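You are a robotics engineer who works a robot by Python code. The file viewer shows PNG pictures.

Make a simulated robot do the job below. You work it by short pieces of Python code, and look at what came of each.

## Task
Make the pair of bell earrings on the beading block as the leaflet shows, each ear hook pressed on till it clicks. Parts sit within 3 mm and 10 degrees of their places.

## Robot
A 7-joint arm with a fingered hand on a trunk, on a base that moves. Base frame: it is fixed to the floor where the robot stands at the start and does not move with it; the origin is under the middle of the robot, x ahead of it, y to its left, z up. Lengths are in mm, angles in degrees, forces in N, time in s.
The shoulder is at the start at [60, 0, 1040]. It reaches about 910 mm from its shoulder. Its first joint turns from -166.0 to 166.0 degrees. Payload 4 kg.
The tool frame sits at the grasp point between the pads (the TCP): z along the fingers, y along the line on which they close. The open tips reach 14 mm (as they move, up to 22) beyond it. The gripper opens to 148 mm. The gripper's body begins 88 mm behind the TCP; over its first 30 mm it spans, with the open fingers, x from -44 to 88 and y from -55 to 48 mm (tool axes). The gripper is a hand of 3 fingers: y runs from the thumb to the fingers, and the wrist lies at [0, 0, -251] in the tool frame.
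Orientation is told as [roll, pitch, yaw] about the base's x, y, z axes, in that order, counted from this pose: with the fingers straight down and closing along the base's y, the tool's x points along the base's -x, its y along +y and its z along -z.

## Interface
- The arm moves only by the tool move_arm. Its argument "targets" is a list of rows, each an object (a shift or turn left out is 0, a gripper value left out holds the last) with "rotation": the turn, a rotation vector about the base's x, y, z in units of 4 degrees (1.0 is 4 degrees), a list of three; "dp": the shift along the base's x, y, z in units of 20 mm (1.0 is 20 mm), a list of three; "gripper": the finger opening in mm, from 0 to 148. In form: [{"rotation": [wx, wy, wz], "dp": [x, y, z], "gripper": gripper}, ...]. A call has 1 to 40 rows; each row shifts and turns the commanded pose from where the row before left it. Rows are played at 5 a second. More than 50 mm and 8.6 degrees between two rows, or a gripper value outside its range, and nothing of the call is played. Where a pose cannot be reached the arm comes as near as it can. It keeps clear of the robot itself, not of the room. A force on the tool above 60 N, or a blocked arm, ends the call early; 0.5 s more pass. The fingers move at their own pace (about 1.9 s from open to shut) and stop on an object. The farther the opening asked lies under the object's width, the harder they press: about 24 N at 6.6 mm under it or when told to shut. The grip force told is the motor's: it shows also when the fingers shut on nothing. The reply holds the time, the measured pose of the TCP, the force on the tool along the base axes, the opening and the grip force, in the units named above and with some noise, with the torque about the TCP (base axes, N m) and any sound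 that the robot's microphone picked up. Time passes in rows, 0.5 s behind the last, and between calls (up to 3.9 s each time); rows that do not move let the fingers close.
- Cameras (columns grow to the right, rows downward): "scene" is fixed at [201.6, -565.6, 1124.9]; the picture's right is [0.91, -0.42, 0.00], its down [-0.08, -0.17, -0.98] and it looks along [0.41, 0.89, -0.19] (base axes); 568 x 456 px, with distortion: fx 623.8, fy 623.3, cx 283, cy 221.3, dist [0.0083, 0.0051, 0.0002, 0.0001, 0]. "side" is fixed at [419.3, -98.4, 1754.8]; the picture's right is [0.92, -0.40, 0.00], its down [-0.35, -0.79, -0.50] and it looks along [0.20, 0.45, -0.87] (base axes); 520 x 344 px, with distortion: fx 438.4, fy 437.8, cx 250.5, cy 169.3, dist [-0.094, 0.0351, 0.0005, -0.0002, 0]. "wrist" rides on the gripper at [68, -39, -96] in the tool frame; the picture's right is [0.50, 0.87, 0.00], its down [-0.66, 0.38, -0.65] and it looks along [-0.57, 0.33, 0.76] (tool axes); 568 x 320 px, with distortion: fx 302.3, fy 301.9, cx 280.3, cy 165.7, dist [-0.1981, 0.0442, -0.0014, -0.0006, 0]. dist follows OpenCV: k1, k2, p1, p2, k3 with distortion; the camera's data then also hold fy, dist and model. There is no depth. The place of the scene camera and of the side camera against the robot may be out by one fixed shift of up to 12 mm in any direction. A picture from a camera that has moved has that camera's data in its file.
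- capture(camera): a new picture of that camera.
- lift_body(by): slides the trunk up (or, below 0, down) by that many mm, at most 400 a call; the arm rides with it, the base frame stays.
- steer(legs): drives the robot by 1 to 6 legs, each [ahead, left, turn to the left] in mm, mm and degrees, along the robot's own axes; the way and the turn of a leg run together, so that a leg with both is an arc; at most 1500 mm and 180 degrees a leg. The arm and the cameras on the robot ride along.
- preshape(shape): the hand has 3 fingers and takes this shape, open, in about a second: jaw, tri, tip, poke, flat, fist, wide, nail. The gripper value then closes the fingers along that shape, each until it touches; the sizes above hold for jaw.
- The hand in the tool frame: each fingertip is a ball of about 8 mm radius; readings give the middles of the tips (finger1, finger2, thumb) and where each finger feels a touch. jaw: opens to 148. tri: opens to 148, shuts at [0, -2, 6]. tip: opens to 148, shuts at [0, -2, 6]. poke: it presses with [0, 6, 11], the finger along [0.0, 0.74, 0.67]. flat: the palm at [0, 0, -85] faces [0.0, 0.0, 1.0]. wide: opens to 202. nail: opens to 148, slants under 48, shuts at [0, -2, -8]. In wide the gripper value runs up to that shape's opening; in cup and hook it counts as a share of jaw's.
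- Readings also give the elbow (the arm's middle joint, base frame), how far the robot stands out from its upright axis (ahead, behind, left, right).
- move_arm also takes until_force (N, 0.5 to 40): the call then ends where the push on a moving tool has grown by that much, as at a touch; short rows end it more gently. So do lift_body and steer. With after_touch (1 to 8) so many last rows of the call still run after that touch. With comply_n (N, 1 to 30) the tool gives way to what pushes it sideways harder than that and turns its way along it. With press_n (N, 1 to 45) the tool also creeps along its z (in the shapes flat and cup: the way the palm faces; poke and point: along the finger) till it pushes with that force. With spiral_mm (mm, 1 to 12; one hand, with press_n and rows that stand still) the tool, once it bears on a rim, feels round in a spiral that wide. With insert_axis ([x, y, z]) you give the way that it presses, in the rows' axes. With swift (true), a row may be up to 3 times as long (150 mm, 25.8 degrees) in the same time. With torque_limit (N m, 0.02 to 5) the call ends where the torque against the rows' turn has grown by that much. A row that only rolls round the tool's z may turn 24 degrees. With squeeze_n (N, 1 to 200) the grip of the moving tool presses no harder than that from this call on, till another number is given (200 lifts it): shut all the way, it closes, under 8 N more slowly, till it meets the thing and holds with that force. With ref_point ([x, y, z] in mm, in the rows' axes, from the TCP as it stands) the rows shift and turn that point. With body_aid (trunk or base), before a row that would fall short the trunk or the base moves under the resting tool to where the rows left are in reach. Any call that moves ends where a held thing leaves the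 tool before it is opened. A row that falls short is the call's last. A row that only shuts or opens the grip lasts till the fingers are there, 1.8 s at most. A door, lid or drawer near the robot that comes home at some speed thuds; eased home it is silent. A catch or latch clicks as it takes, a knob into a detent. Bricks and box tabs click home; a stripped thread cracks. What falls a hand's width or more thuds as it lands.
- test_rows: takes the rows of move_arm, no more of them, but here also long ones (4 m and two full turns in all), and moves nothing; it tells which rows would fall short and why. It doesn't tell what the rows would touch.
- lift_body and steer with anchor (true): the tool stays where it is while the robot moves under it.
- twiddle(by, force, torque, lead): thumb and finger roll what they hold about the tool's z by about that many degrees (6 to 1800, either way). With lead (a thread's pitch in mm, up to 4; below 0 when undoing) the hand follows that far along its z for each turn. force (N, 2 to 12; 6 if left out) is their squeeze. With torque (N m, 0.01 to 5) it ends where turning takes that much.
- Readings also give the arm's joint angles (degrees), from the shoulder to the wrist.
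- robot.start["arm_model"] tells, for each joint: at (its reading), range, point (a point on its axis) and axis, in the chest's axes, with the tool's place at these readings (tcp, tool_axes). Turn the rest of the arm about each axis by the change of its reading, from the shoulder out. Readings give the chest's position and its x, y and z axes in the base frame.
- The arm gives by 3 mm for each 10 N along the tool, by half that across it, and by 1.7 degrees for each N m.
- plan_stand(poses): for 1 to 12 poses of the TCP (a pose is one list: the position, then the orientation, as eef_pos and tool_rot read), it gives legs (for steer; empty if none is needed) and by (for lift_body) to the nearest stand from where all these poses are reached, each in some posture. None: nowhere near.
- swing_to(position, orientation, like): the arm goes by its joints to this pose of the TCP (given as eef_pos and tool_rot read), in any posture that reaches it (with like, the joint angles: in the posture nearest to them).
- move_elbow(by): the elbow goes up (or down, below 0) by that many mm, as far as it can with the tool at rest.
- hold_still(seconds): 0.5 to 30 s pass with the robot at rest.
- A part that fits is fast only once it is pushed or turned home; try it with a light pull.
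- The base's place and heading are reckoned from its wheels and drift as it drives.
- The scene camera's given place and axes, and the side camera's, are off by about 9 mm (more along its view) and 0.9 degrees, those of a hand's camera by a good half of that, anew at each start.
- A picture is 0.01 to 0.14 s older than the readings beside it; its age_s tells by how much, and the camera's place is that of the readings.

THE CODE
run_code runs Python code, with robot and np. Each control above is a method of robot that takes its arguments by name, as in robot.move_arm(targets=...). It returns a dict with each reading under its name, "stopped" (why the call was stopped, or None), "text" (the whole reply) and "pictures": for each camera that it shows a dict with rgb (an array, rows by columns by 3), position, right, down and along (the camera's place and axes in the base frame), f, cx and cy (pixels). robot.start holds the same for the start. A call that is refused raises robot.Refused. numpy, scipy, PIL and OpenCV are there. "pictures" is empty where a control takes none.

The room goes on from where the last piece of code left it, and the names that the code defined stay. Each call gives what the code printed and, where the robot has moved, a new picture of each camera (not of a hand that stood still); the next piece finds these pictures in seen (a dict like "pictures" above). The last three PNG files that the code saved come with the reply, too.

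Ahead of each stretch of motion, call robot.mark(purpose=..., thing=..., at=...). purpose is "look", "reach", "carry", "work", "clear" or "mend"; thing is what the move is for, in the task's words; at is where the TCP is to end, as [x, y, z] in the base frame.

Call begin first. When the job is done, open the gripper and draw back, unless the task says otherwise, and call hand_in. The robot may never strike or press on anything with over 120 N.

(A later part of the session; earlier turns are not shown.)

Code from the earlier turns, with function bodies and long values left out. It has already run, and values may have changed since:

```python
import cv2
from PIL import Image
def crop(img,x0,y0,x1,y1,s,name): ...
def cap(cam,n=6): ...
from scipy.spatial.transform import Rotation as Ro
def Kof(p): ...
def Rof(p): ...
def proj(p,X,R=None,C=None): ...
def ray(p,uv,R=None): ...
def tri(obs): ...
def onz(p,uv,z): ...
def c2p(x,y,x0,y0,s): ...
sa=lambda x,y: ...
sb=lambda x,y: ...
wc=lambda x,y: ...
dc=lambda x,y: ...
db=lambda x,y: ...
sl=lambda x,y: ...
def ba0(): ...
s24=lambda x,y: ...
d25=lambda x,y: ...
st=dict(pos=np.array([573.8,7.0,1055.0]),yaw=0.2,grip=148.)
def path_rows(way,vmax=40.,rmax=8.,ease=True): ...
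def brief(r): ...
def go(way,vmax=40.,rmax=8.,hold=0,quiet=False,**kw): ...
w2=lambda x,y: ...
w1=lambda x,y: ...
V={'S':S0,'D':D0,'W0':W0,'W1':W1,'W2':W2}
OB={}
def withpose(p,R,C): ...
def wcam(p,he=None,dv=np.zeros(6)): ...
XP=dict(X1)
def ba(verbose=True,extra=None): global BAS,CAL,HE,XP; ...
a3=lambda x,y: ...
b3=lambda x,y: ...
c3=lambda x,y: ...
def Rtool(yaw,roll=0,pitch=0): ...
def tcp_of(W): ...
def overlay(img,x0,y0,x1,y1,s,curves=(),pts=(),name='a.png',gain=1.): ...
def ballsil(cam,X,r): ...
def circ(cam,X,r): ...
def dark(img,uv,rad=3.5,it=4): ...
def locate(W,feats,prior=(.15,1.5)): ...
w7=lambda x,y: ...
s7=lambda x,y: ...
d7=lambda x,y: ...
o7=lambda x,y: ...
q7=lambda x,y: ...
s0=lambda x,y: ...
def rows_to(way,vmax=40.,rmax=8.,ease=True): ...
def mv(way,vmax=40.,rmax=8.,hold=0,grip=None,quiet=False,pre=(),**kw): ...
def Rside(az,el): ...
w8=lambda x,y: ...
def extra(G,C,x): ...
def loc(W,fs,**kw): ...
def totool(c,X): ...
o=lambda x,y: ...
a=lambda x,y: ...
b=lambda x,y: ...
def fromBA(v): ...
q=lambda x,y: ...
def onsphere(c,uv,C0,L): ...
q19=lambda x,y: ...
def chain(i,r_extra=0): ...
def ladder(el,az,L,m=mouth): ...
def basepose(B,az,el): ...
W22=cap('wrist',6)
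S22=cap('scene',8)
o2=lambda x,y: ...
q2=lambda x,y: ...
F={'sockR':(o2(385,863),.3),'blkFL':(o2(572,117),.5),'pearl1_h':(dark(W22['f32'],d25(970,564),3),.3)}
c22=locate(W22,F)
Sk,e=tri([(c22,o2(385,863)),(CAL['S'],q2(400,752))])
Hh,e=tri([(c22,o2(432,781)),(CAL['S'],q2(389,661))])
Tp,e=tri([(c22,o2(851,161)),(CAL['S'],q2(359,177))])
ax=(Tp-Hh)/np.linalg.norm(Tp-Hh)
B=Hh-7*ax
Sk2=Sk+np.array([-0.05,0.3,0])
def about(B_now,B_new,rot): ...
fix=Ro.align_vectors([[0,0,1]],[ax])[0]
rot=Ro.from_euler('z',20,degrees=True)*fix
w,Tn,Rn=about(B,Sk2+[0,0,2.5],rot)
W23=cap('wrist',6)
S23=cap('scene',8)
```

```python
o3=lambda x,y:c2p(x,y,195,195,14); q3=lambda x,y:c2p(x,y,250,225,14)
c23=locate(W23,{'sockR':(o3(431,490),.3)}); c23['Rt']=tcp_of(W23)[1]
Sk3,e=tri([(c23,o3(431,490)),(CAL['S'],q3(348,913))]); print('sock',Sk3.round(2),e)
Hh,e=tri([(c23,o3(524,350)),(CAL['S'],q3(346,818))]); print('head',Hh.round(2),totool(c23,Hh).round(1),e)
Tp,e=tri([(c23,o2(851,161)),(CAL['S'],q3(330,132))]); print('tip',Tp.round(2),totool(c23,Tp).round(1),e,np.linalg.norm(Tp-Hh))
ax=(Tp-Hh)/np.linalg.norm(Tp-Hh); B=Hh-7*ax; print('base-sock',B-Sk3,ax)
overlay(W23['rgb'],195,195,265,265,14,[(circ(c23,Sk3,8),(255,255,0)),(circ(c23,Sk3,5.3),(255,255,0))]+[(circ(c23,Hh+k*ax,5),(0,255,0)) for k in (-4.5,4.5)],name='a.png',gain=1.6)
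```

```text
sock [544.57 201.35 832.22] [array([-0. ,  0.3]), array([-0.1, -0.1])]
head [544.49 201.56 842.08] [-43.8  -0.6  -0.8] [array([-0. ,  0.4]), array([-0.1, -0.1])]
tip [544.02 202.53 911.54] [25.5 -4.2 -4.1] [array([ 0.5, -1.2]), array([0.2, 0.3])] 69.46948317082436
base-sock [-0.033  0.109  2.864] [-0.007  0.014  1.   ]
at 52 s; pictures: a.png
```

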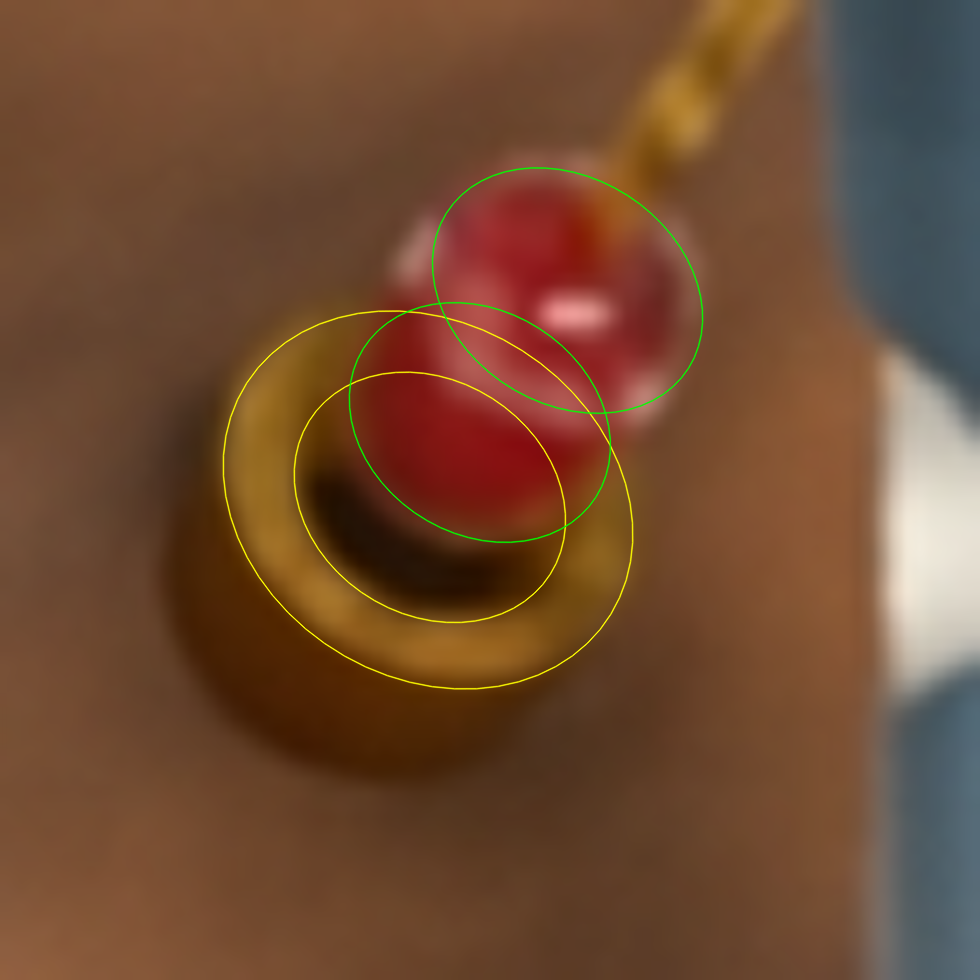

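```python
robot.mark(purpose='carry',thing='right head pin',at=list(st['pos']-[0,0,10.5]))
r=mv([(st['pos']-[0,0,10.5],None,None)],vmax=1.5,until_force=2.5)
W24=cap('wrist',4); S24=cap('scene',5)
overlay(W24['rgb'],160,90,340,290,5,name='a.png',gain=1.4)
overlay(S24['rgb'],235,215,335,325,10,name='b.png',gain=1.3)
```

```text
cmd [545.79 205.66 873.89]
{'t': 54.2, 'stopped': None, 'eef_pos': [545.8, 207.0, 873.7], 'tool_rot': [-42.4, 85.3, -94.2], 'contact_force': [-0.6, -0.8, 0.9], 'gripper_width': 0.0, 'finger_force': 5.0}
   fingertips: [[6.9, 3.2, -8.9], [-6.1, 2.6, -7.3], [-0.5, -7.1, -9.1]]
   touch: [-, -, [-0.5, -3.4, -1.3]]
   joint angles: [31.1, 62.0, 19.7, 99.3, 27.8, 95.8, -62.0]
   joints allow a turn about the tool's z of: [260.0, -180.0]
   chest position: [197.6, 132.8, 1038.6]
at 54 s; pictures: scene, wrist, side, a.png, b.png
```

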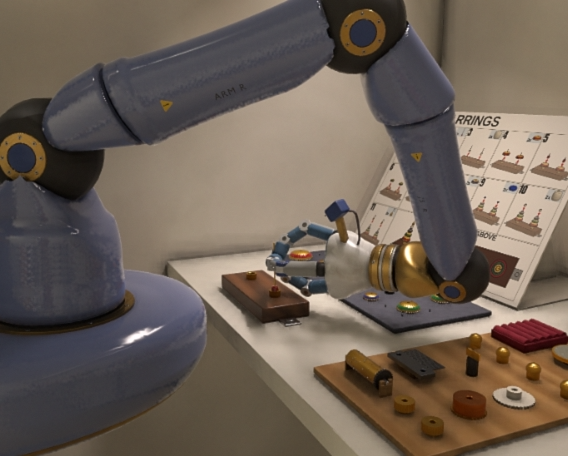

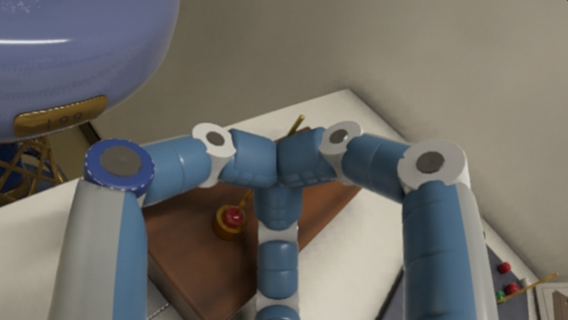

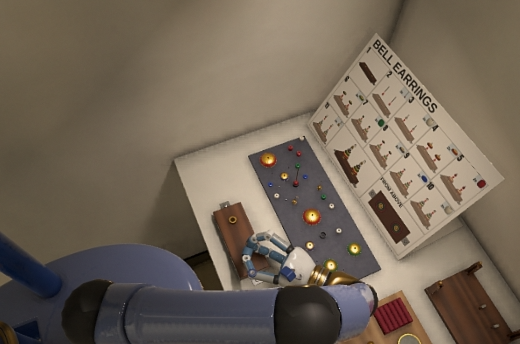

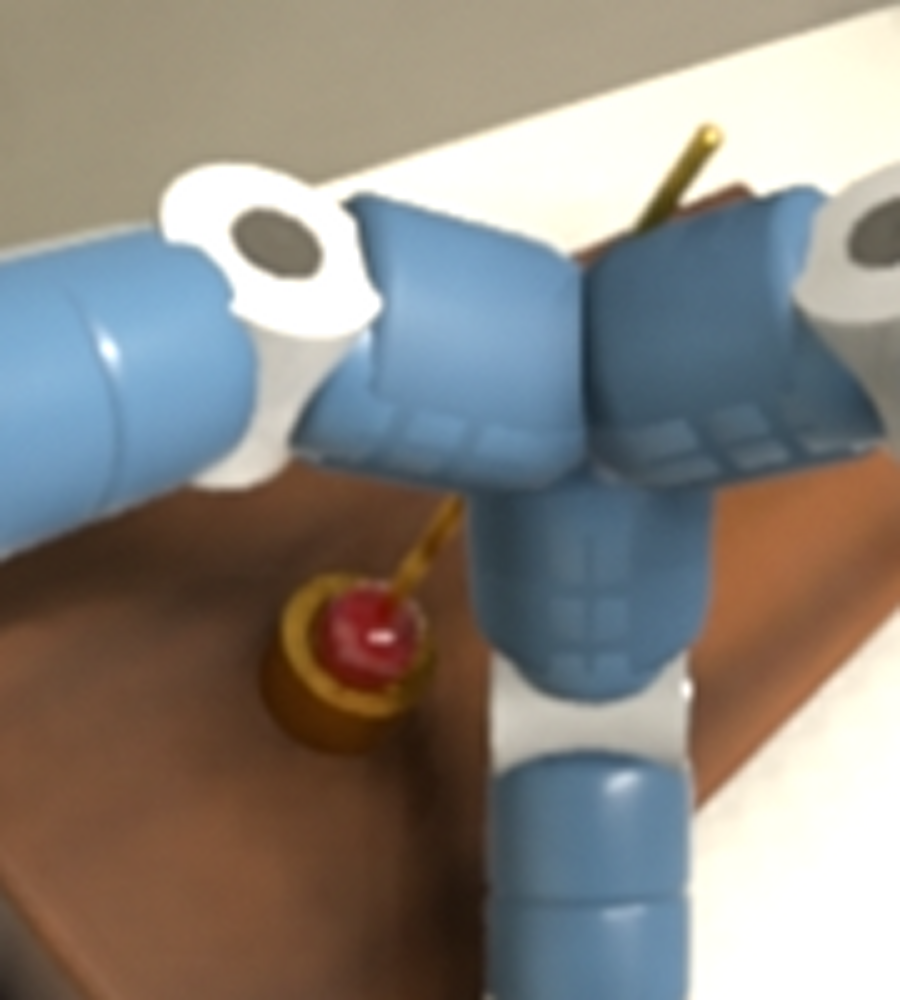

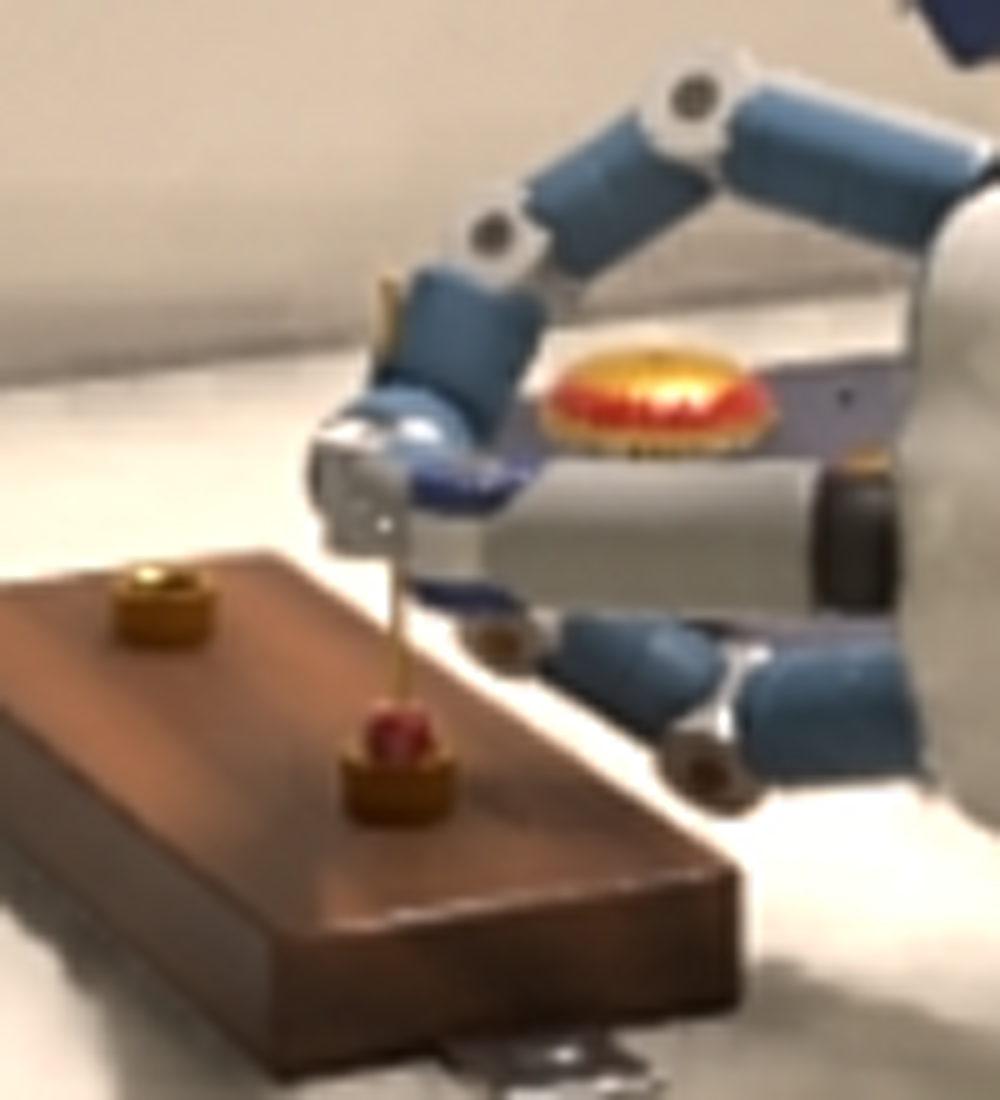

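```python
R=st['R']; p0=st['pos'].copy()
robot.mark(purpose='clear',thing='right head pin',at=list(p0+[0,0,12]-25*R[:,2]))
r=mv([(p0+[0,0,7]+1.5*R[:,1],None,26)],vmax=3,pre=[dict(gripper=12),dict(gripper=14)],hold=2) if False else None
rows=[dict(gripper=13),dict(dp=[0,0,0])]
st['grip']=13
r=mv([(p0+[0,0,7]+1.5*R[:,1],None,26),(p0+[0,0,9]+2*R[:,1]-6*R[:,2],None,None),(p0+[0,0,12]+2*R[:,1]-25*R[:,2],None,None)],vmax=4,pre=rows,hold=1)
W25=cap('wrist',5); S25=cap('scene',8)
overlay(W25['rgb'],140,90,340,300,5,name='a.png',gain=1.4)
overlay(S25['rgb'],235,215,335,325,10,name='b.png',gain=1.3)
```

```text
cmd [562.8  187.28 887.19]
{'t': 57.6, 'stopped': None, 'eef_pos': [561.7, 188.9, 887.9], 'tool_rot': [-42.2, 85.3, -94.1], 'contact_force': [0.7, -0.5, 1.1], 'gripper_width': 24.7, 'finger_force': 0.0}
   fingertips: [[17.6, 9.8, -7.9], [-18.3, 9.8, -8.5], [0.8, -20.6, -9.1]]
   joint angles: [31.8, 61.5, 19.6, 95.2, 27.5, 100.1, -60.2]
   joints allow a turn about the tool's z of: [250.0, -180.0]
   chest position: [197.6, 132.9, 1038.6]
at 58 s; pictures: scene, wrist, side, a.png, b.png
```

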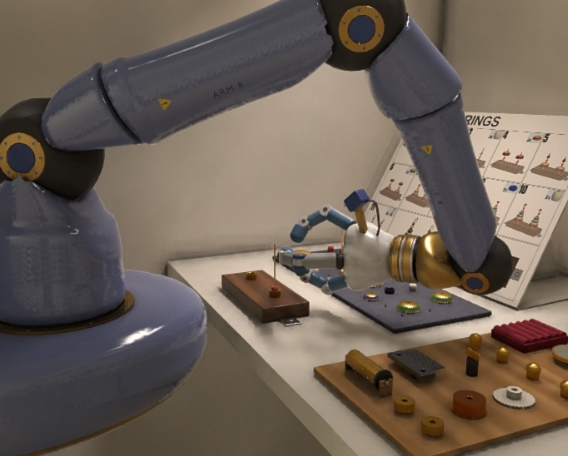

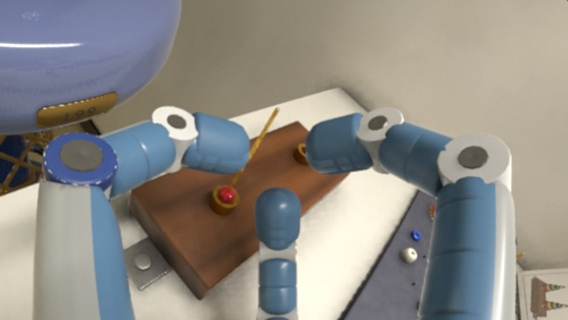

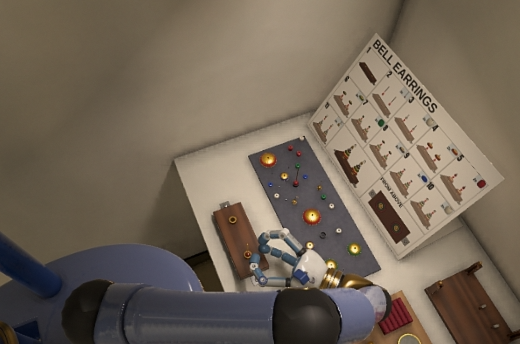

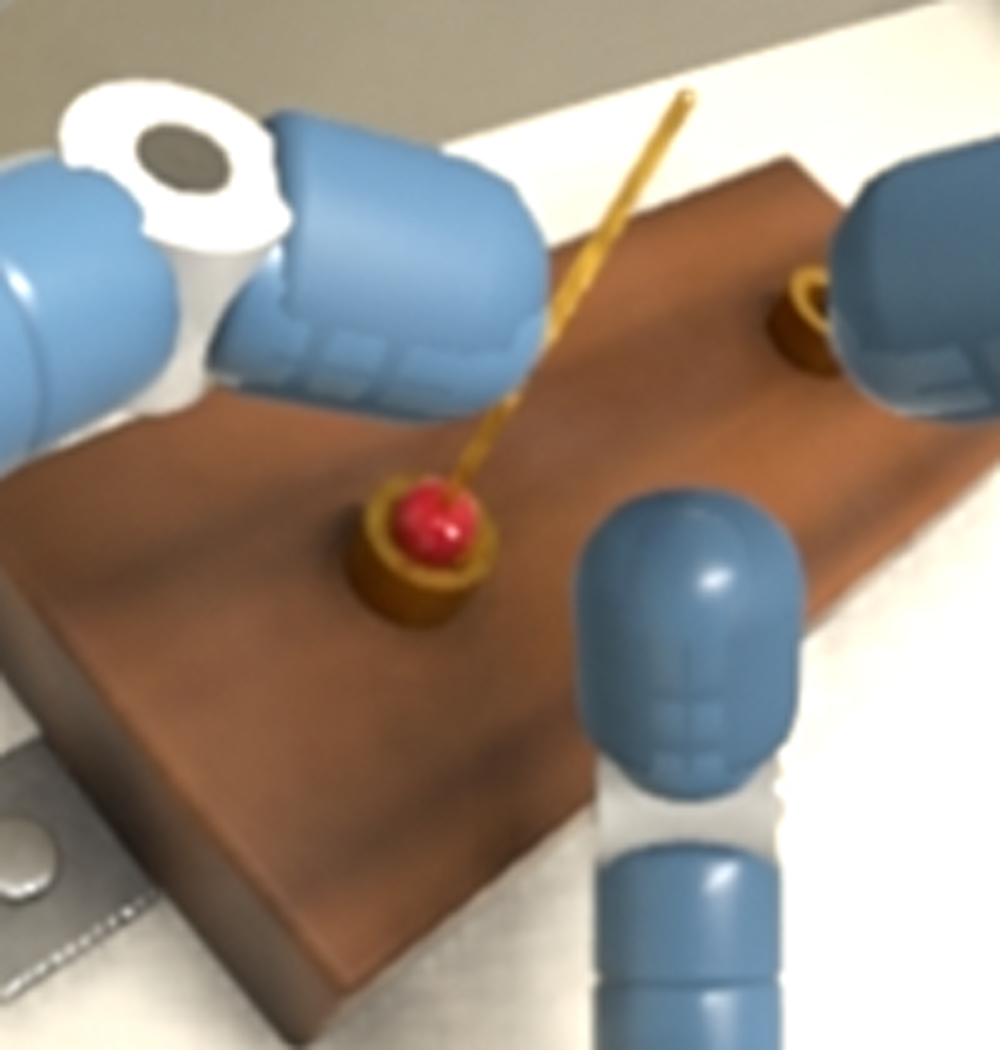

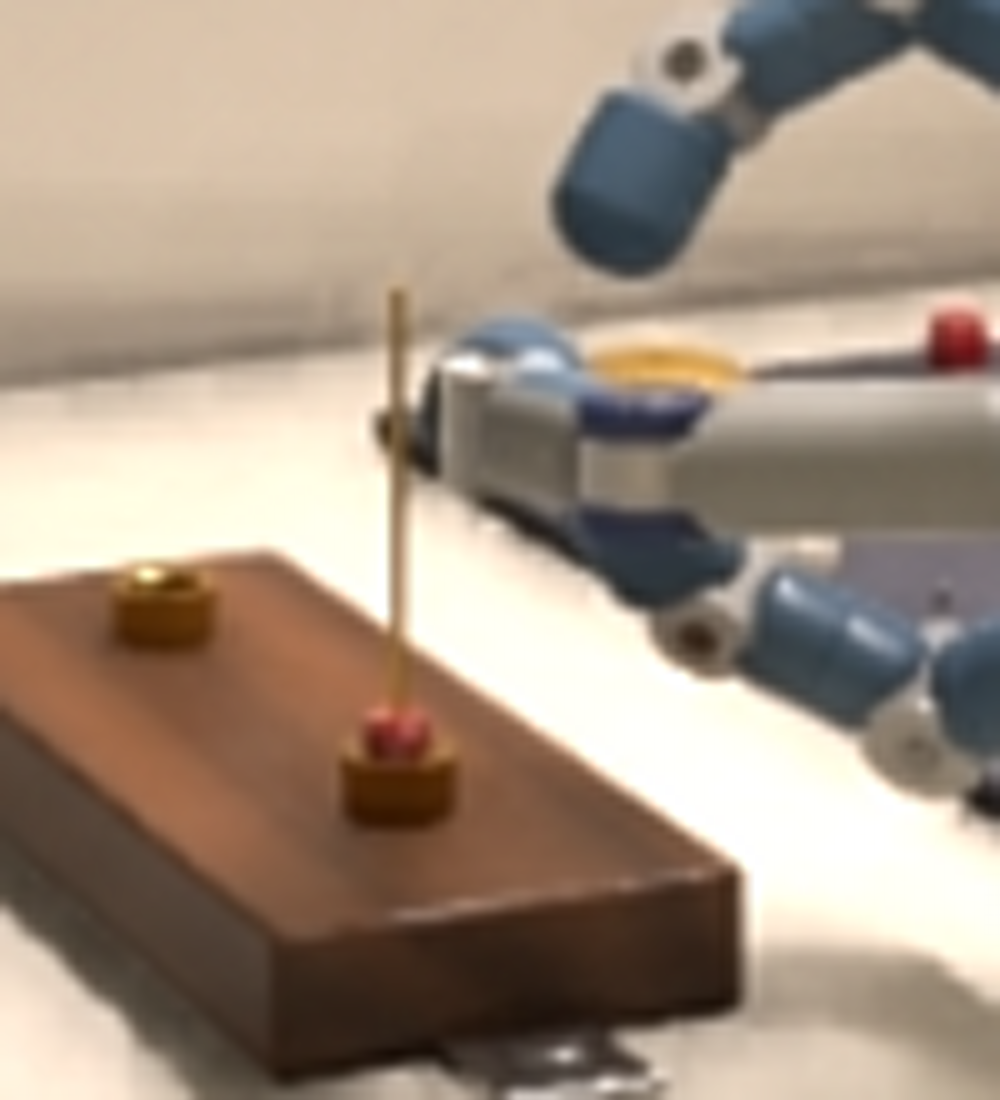

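```python
robot.mark(purpose='reach',thing='left head pin',at=[724,327,897])
way=[([600,185,915],Rside(135,22),None),([660,240,930],Rside(165,60),None),([715,315,920],Rtool(17),None),([724,327.2,897],Rtool(25),None)]
print(robot.test_rows(targets=rows_to(way,35,8)[0])['text'])
r=mv(way,vmax=35,rmax=8,hold=2)
W26=cap('wrist',6); S26=cap('scene',6)
c=wcam(W26); print(tcp_of(W26)[0])
overlay(W26['rgb'],0,0,568,320,2.5,pts=[(proj(c,XP[k]),(0,255,0)) for k in XP if (XP[k]-c['position'])@c['along']/np.linalg.norm(XP[k]-c['position'])>.6],name='a.png',gain=1.1)
```

```text
every row is in reach
fingertips at the last pose, as now bent (base frame): [[704.0, 330.0, 905.0], [736.0, 345.0, 905.0], [733.0, 309.0, 905.0]]
cmd [724.  327.2 897. ]
{'t': 61.5, 'stopped': None, 'eef_pos': [724.7, 328.1, 896.7], 'tool_rot': [-0.3, -0.4, 25.0], 'contact_force': [0.9, -0.9, 0.1], 'gripper_width': 24.7, 'finger_force': 0.1}
   mean force: [0.39, 0.12, -0.75]
   fingertips: [[17.6, 9.8, -7.9], [-18.3, 9.8, -8.5], [0.8, -20.6, -9.1]]
   joint angles: [-2.3, 36.7, 29.1, 90.6, -20.3, 57.8, -77.3]
   joints allow a turn about the tool's z of: [300.0, -120.0]
   chest position: [197.5, 132.9, 1038.6]
[725.082 327.793 897.76 ]
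at 62 s; pictures: scene, wrist, side, a.png
```

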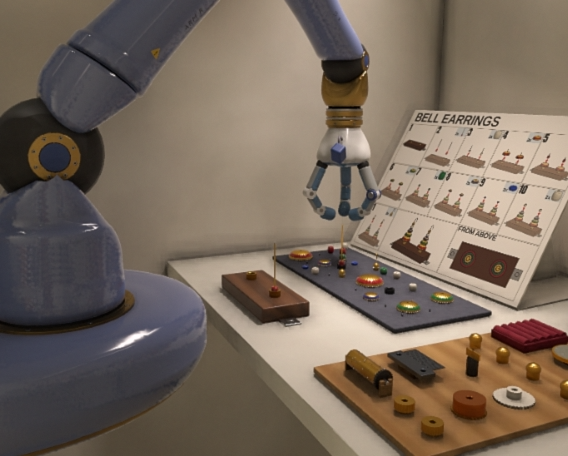

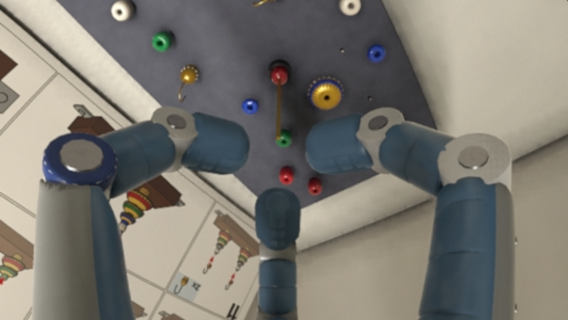

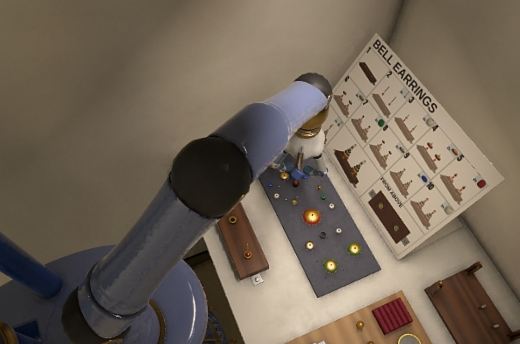

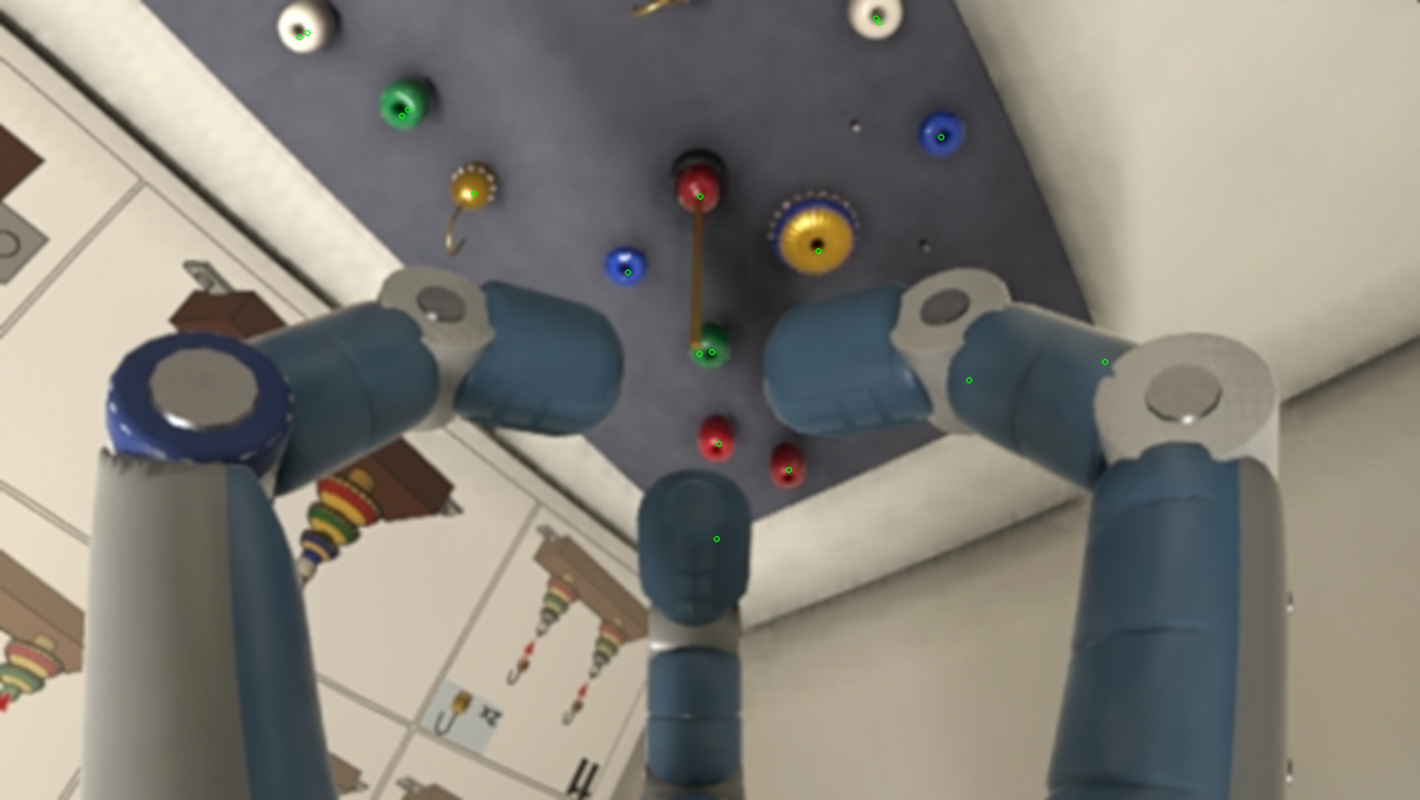

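```python
def chan(k): return 0 if k.startswith('red') else 1 if k.startswith('green') else 2 if k.startswith('blue') else None
def hole(W,k,uv,rad):
    ch=chan(k); im=W['f32'] if ch is None else W['f32'][:,:,ch:ch+1]
    return dark(im,uv,rad)
def sheet(W,items,name='a.png',n=14,s=10,gain=1.3):
    tiles=[]
    for k,uvs in items:
        uvs=np.atleast_2d(uvs); x,y=np.round(uvs[0]).astype(int); x0=int(np.clip(x-n,0,W['rgb'].shape[1]-2*n)); y0=int(np.clip(y-n,0,W['rgb'].shape[0]-2*n))
        t=overlay(W['rgb'],x0,y0,x0+2*n,y0+2*n,s,pts=[(u,col) for u,col in zip(uvs,[(0,255,0),(255,0,255),(0,255,255)])],name=None,gain=gain)
        cv2.putText(t,k,(3,14),0,.5,(255,255,255),1); tiles.append(t)
    while len(tiles)%4: tiles.append(np.zeros_like(tiles[0]))
    Image.fromarray(np.vstack([np.hstack(tiles[i:i+4]) for i in range(0,len(tiles),4)])).save(name)
it=[]
for k,uv,rad in [('small1',d25(817,245),4),('pearl3_h',d25(298,30),4),('pearl1_h',d25(877,17),4),('green2_h',d25(400,108),3.8),('blue1_h',d25(941,134),3.8),('blue2_h',d25(625,268),3.3),('red2_h',d25(716,449),2.6),('red1_h',d25(789,477),2.6)]:
    q_=hole(W26,k,uv,rad); it.append((k,q_)); OB[(k,'W26')]=(q_,.25 if k[0] in 'sp' else .35)
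for k,uv in dict(red2=d25(716,438),red1=d25(787,466),green1=d25(709,346),hook2=d25(473,186),pinLtop=d25(696,346),blue2=d25(626,266),blue1=d25(941,133)).items(): OB[(k,'W26')]=(uv,.5); it.append((k,uv))
V['W26']=W26
sheet(W26,it)
ba()
c26=fromBA('W26'); print(c26['tcp'],st['pos'])
```

```text
rms 0.5687630536919711 HE [-0.178 -0.101  0.192] [ 1.076 -0.531 -0.165] sd [0.065 0.085 0.124] [0.392 0.461 0.928]
S [-0.87   0.497  0.188] [ 11.604   5.231 -19.701]
D [0.338 0.055 0.769] [10.515  3.026 -0.329]
W0 [0.048 0.071 0.209] [6.566 2.605 2.049]
W1 [-0.058  0.032 -0.022] [ 0.011  0.115 -0.156]
W2 [-0.026  0.014  0.018] [-0.402 -0.152 -0.187]
W3 [0.102 0.032 0.076] [-0.284  0.018  0.607]
W4 [ 0.022 -0.01  -0.032] [ 0.25   0.6   -0.138]
W5 [-0.048 -0.027 -0.066] [ 1.42  -0.943 -0.22 ]
W8 [ 0.002 -0.006 -0.024] [ 0.13 -0.11 -0.74]
W7 [-0.011  0.027  0.017] [-0.643 -0.248  0.309]
W20 [ 0.003  0.005 -0.02 ] [-0.031 -0.014  0.063]
W26 [ 0.025 -0.037  0.043] [0.072 0.582 0.464]
bigL [690.4 417.5 821.8] [0.6 1.1 1. ]
bigR [718.2 233.2 821.8] [0.4 0.6 1. ]
blkBL [579.7 330.  822.7] [0.5 0.8 1. ]
blkBR [578.5 161.3 822.6] [0.6 0.7 1. ]
blkFL [511.4 330.8 822.7] [0.6 0.8 1. ]
blkFR [511.5 161.  822.6] [0.7 0.9 1. ]
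blue1 [666.6 350.5 811.6] [0.5 0.7 1. ]
blue1_h [666.6 350.5 813.7] [0.4 0.7 1.4]
blue2 [755.1 336.9 811.6] [0.5 0.7 1. ]
blue2_h [755.2 336.8 812.9] [0.5 0.7 1.3]
green1 [750.1 370.3 814.9] [0.5 0.8 1. ]
green2 [769.  267.7 814.9] [0.4 0.5 1. ]
green2_h [769.  267.7 819.4] [0.4 0.5 1. ]
hook1 [699.6 283.5 814.5] [0.4 0.7 1. ]
hook2 [771.4 294.2 814.6] [0.5 0.6 1. ]
lyHead [722.9 183.2 821. ] [0.6 0.5 1. ]
lyTip [668.6 224.9 811.8] [0.4 0.4 0.9]
matBR [807.4  60.8 806.7] [1.7 1.5 1.2]
matFL [649.7 450.2 806.7] [2.  3.1 1.2]
matFR [649.4  61.4 806.7] [0.8 0.9 1.2]
mid1 [706.1 111.4 818.9] [0.5 0.5 1. ]
mid2 [774.  124.8 818.9] [0.5 0.5 1. ]
pearl1 [667.  314.2 815.1] [0.4 0.5 0.9]
pearl1_h [667.1 314.2 819.3] [0.4 0.5 0.9]
pearl2 [760.6 176.3 815.1] [0.4 0.5 0.9]
pearl2_h [760.6 176.4 819.3] [0.4 0.5 0.9]
pearl3 [774.8 238.7 815.1] [0.4 0.5 0.9]
pearl3_h [774.8 238.6 819.2] [0.4 0.5 0.9]
pearl4 [795.9 440.5 815.1] [0.8 1.2 0.9]
pinL [724.1 327.3 818.3] [0.5 0.7 1. ]
pinLtop [724.1 327.8 884.4] [0.4 0.6 0.9]
pinR [723.4 182.8 818.4] [0.5 0.5 1. ]
pinRtop [723.7 183.4 884.6] [0.4 0.5 0.9]
red1 [756.  424.1 815.9] [0.6 1.  1. ]
red1_h [756.  424.1 821.6] [0.7 1.  1.2]
red2 [768.4 400.7 815.9] [0.6 0.9 1. ]
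red2_h [768.4 400.7 821. ] [0.6 0.9 1.2]
small1 [707.8 357.9 816.8] [0.4 0.6 0.9]
small2 [683.9 172.9 816.8] [0.4 0.4 0.9]
sockL [545.6 291.2 832.2] [0.5 0.7 1. ]
sockR [544.9 201.2 832.2] [0.5 0.6 1. ]
  res blkFR S [ 1.  -0.2]
  res hook1 W8 [-1.   1.2]
  res lyHead W7 [-1.2  2.3]
[725.155 328.376 898.224] [724.  327.2 897. ]
at 62 s; pictures: a.png
```

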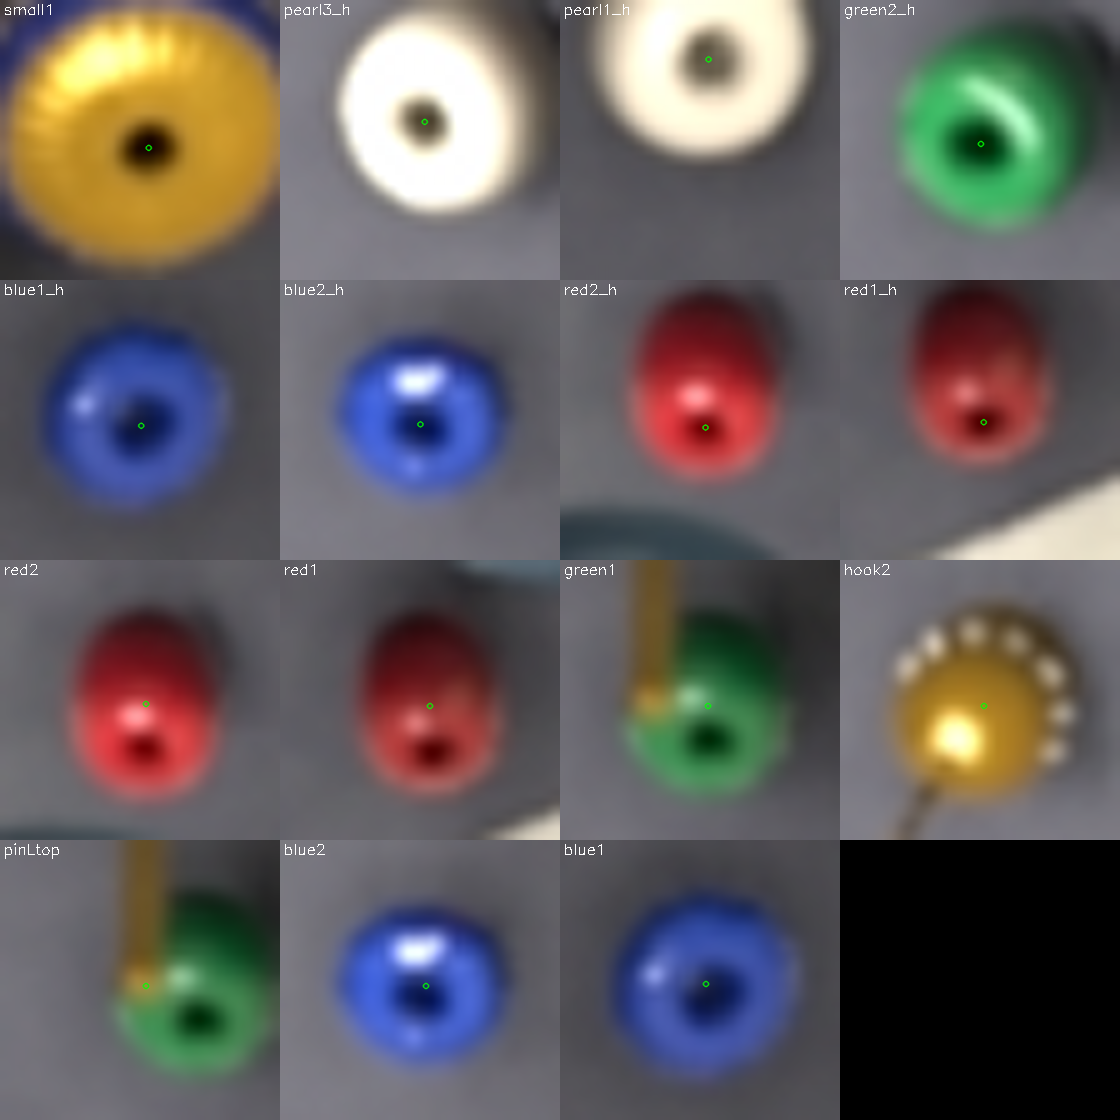

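```python
off=c26['tcp']-st['pos']
tg=np.array([724.1,327.7,816.8])-off
robot.mark(purpose='reach',thing='left head pin',at=list(tg))
r=mv([([tg[0],tg[1],885],None,None),(tg,None,None)],vmax=18,hold=1)
W27=cap('wrist',5); S27=cap('scene',4)
c27=loc(W27,[('small1',5),('pearl1_h',5)]); print(c27['tcp'],c27['res'])
ln=np.array([XP['pinL'],XP['pinLtop']])
overlay(W27['rgb'],160,60,400,300,5,[(proj(c27,ln),(0,255,0)),(proj(c27,np.array([c27['tcp'],c27['tcp']+[0,0,60]])),(255,0,255))],name='a.png',gain=1.4)
```

```text
cmd [722.95 326.52 815.58]
{'t': 63.1, 'stopped': None, 'eef_pos': [723.1, 328.5, 814.8], 'tool_rot': [-0.2, -0.2, 24.9], 'contact_force': [0.0, -0.7, -0.5], 'gripper_width': 24.7, 'finger_force': 0.0}
   fingertips: [[17.6, 9.8, -7.9], [-18.3, 9.8, -8.5], [0.8, -20.6, -9.1]]
   joint angles: [-4.5, 43.9, 25.7, 93.9, -24.3, 47.6, -74.3]
   joints allow a turn about the tool's z of: [310.0, -120.0]
   chest position: [197.6, 133.0, 1038.6]
[723.779 328.373 815.87 ] {'small1': array([-0.16, -0.09]), 'pearl1_h': array([0.12, 0.06])}
at 63 s; pictures: scene, wrist, side, a.png
```

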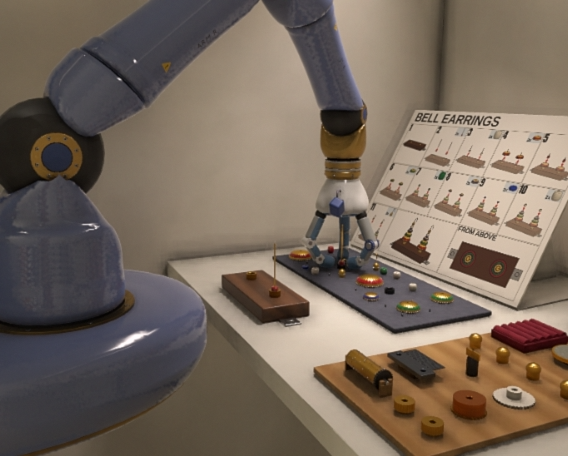

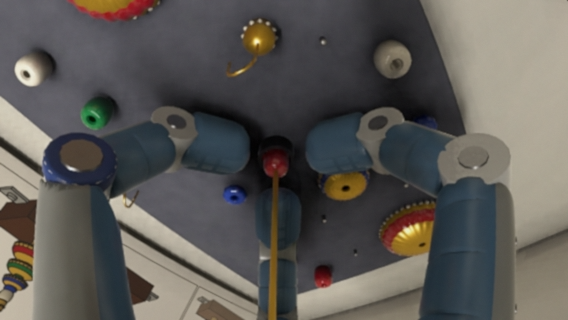

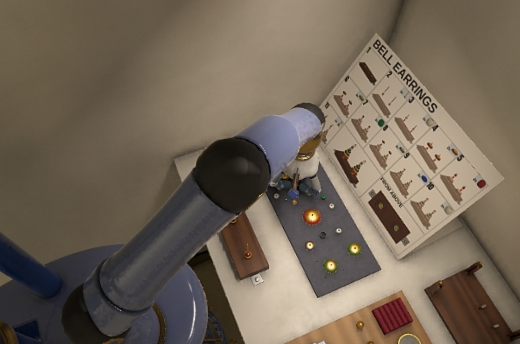

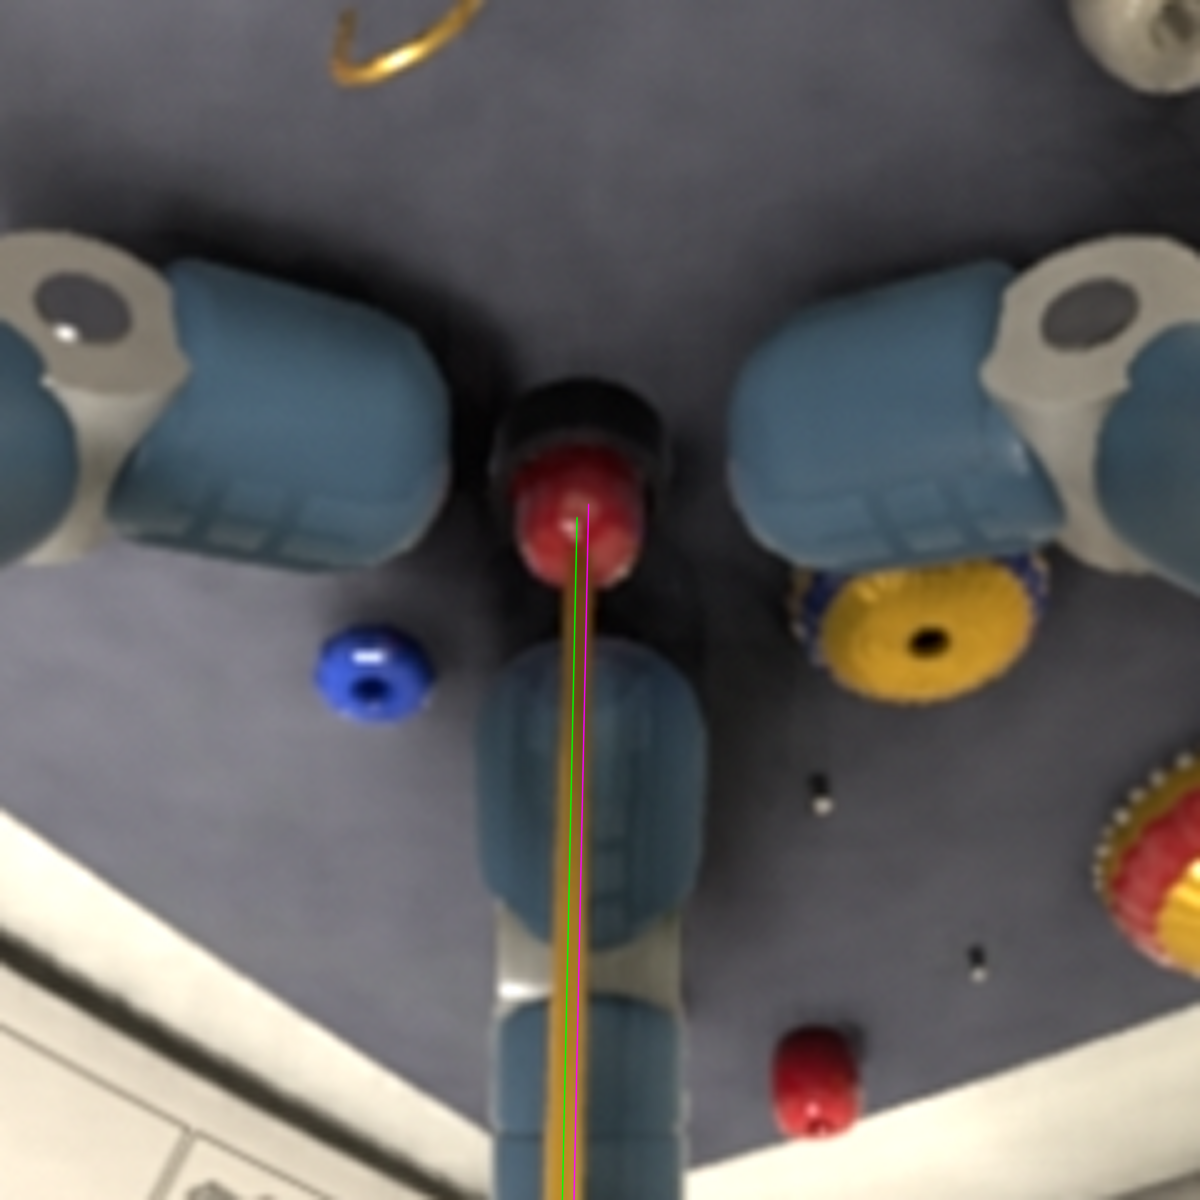

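```python
d=np.array([.3,-.7,.9]); st['pos']+=d
r=robot.move_arm(targets=[dict(dp=list(d/20)),dict(gripper=0),dict(gripper=0),dict(gripper=0)],squeeze_n=4); st['grip']=0; st['r']=r; brief(r)
W28=cap('wrist',5); S28=cap('scene',4)
c28=loc(W28,[('small1',5),('pearl1_h',5)]); print(c28['tcp'],c28['res'])
overlay(W28['rgb'],160,60,400,320,4.5,[(proj(c28,ln),(0,255,0))],name='a.png',gain=1.4)
overlay(S28['rgb'],300,205,390,285,12,name='b.png',gain=1.4)
```

```text
{'t': 65.0, 'stopped': None, 'eef_pos': [723.7, 327.4, 816.9], 'tool_rot': [-0.2, -0.3, 24.9], 'contact_force': [-0.6, 0.6, 0.2], 'gripper_width': 3.9, 'finger_force': 4.4}
   mean force: [-0.63, 0.56, 0.3]
   fingertips: [[8.3, 4.9, -8.1], [-9.1, 4.6, -8.0], [0.4, -9.8, -7.7]]
   touch: [[4.1, 2.2, -1.9], [-4.3, 2.8, -2.0], [-0.2, -5.4, -3.1]]
   joint angles: [-4.3, 43.8, 25.8, 93.9, -24.2, 47.7, -74.4]
   joints allow a turn about the tool's z of: [310.0, -120.0]
   chest position: [197.5, 133.0, 1038.6]
[724.213 327.349 817.315] {'small1': array([-0.17, -0.08]), 'pearl1_h': array([0.11, 0.05])}
at 65 s; pictures: scene, wrist, side, a.png, b.png
```

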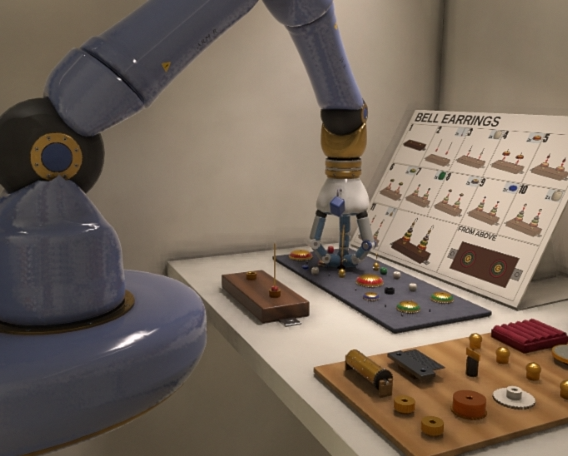

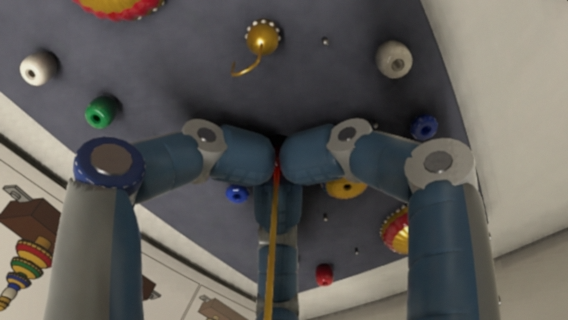

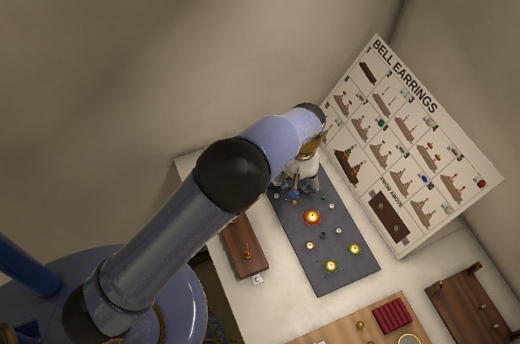

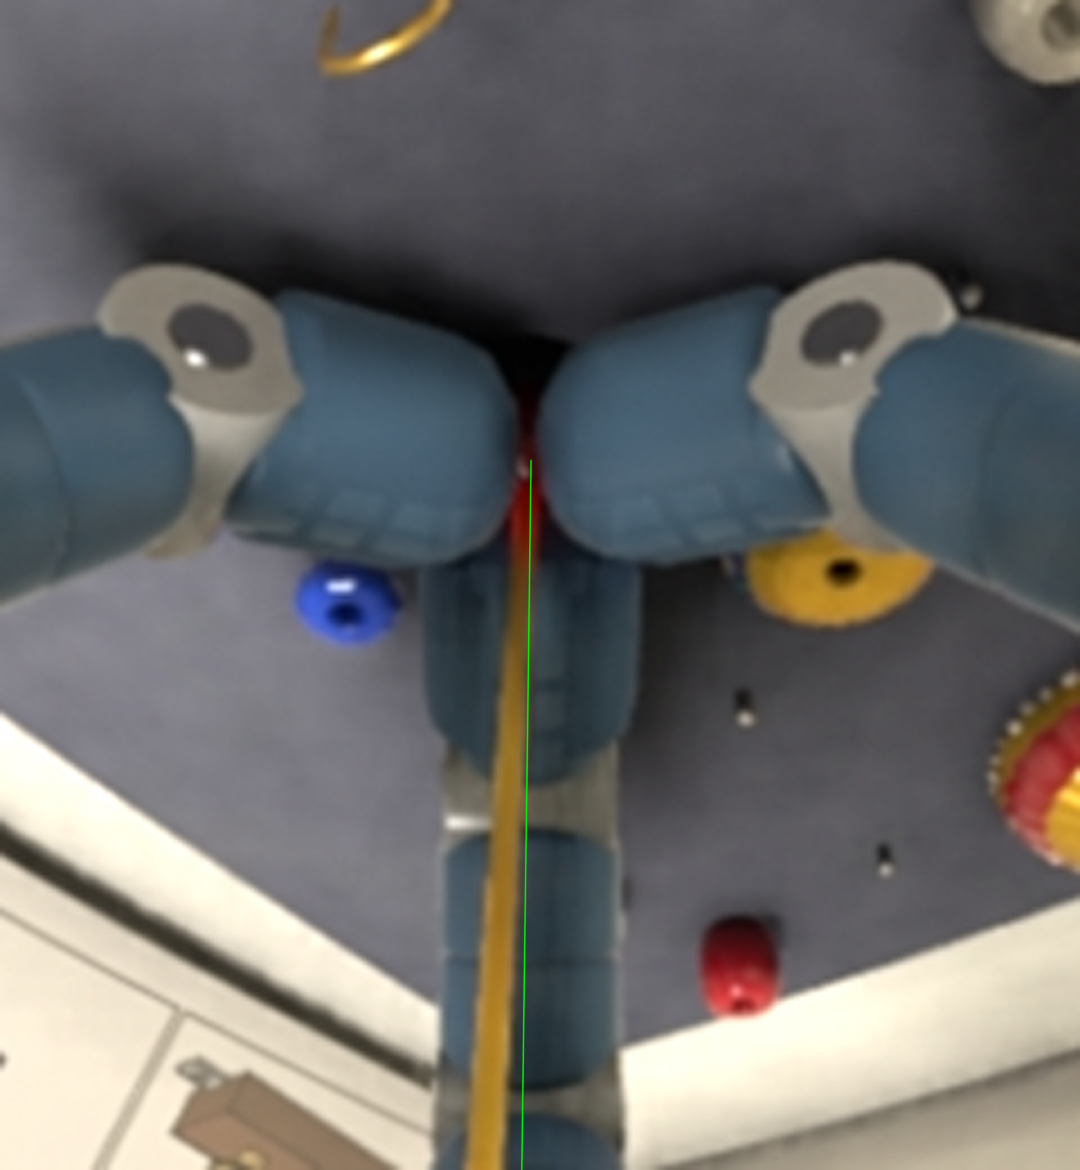

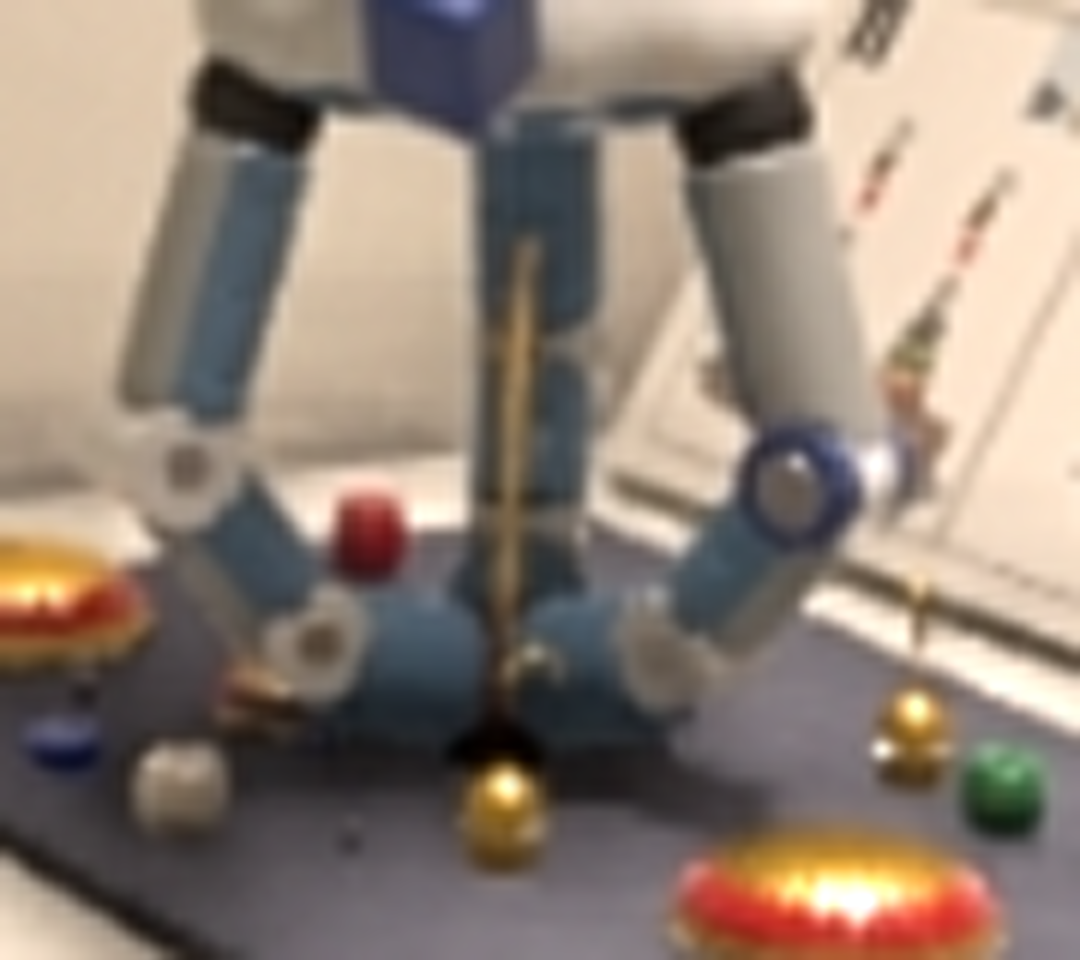

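```python
robot.mark(purpose='carry',thing='left head pin',at=[545.6,291.2,848])
r=mv([(st['pos']+[0,0,14],None,None)],vmax=4,hold=1)
W29=cap('wrist',5); S29=cap('scene',5)
overlay(W29['rgb'],160,60,400,320,4.5,name='a.png',gain=1.4)
overlay(S29['rgb'],300,205,390,285,12,name='b.png',gain=1.4)
```

```text
cmd [723.25 325.82 830.48]
{'t': 66.3, 'stopped': None, 'eef_pos': [723.5, 327.4, 830.2], 'tool_rot': [-0.2, -0.3, 24.9], 'contact_force': [0.8, -0.4, 0.0], 'gripper_width': 3.9, 'finger_force': 4.2}
   fingertips: [[7.5, 5.3, -8.3], [-8.2, 5.5, -8.2], [0.4, -9.8, -7.7]]
   touch: [[4.1, 1.3, -2.1], [-4.3, 1.3, -0.8], [0.7, -5.2, -2.1]]
   joint angles: [-3.9, 42.3, 26.4, 93.7, -23.6, 49.2, -74.9]
   joints allow a turn about the tool's z of: [310.0, -120.0]
   chest position: [197.6, 133.0, 1038.6]
at 66 s; pictures: scene, wrist, side, a.png, b.png
```

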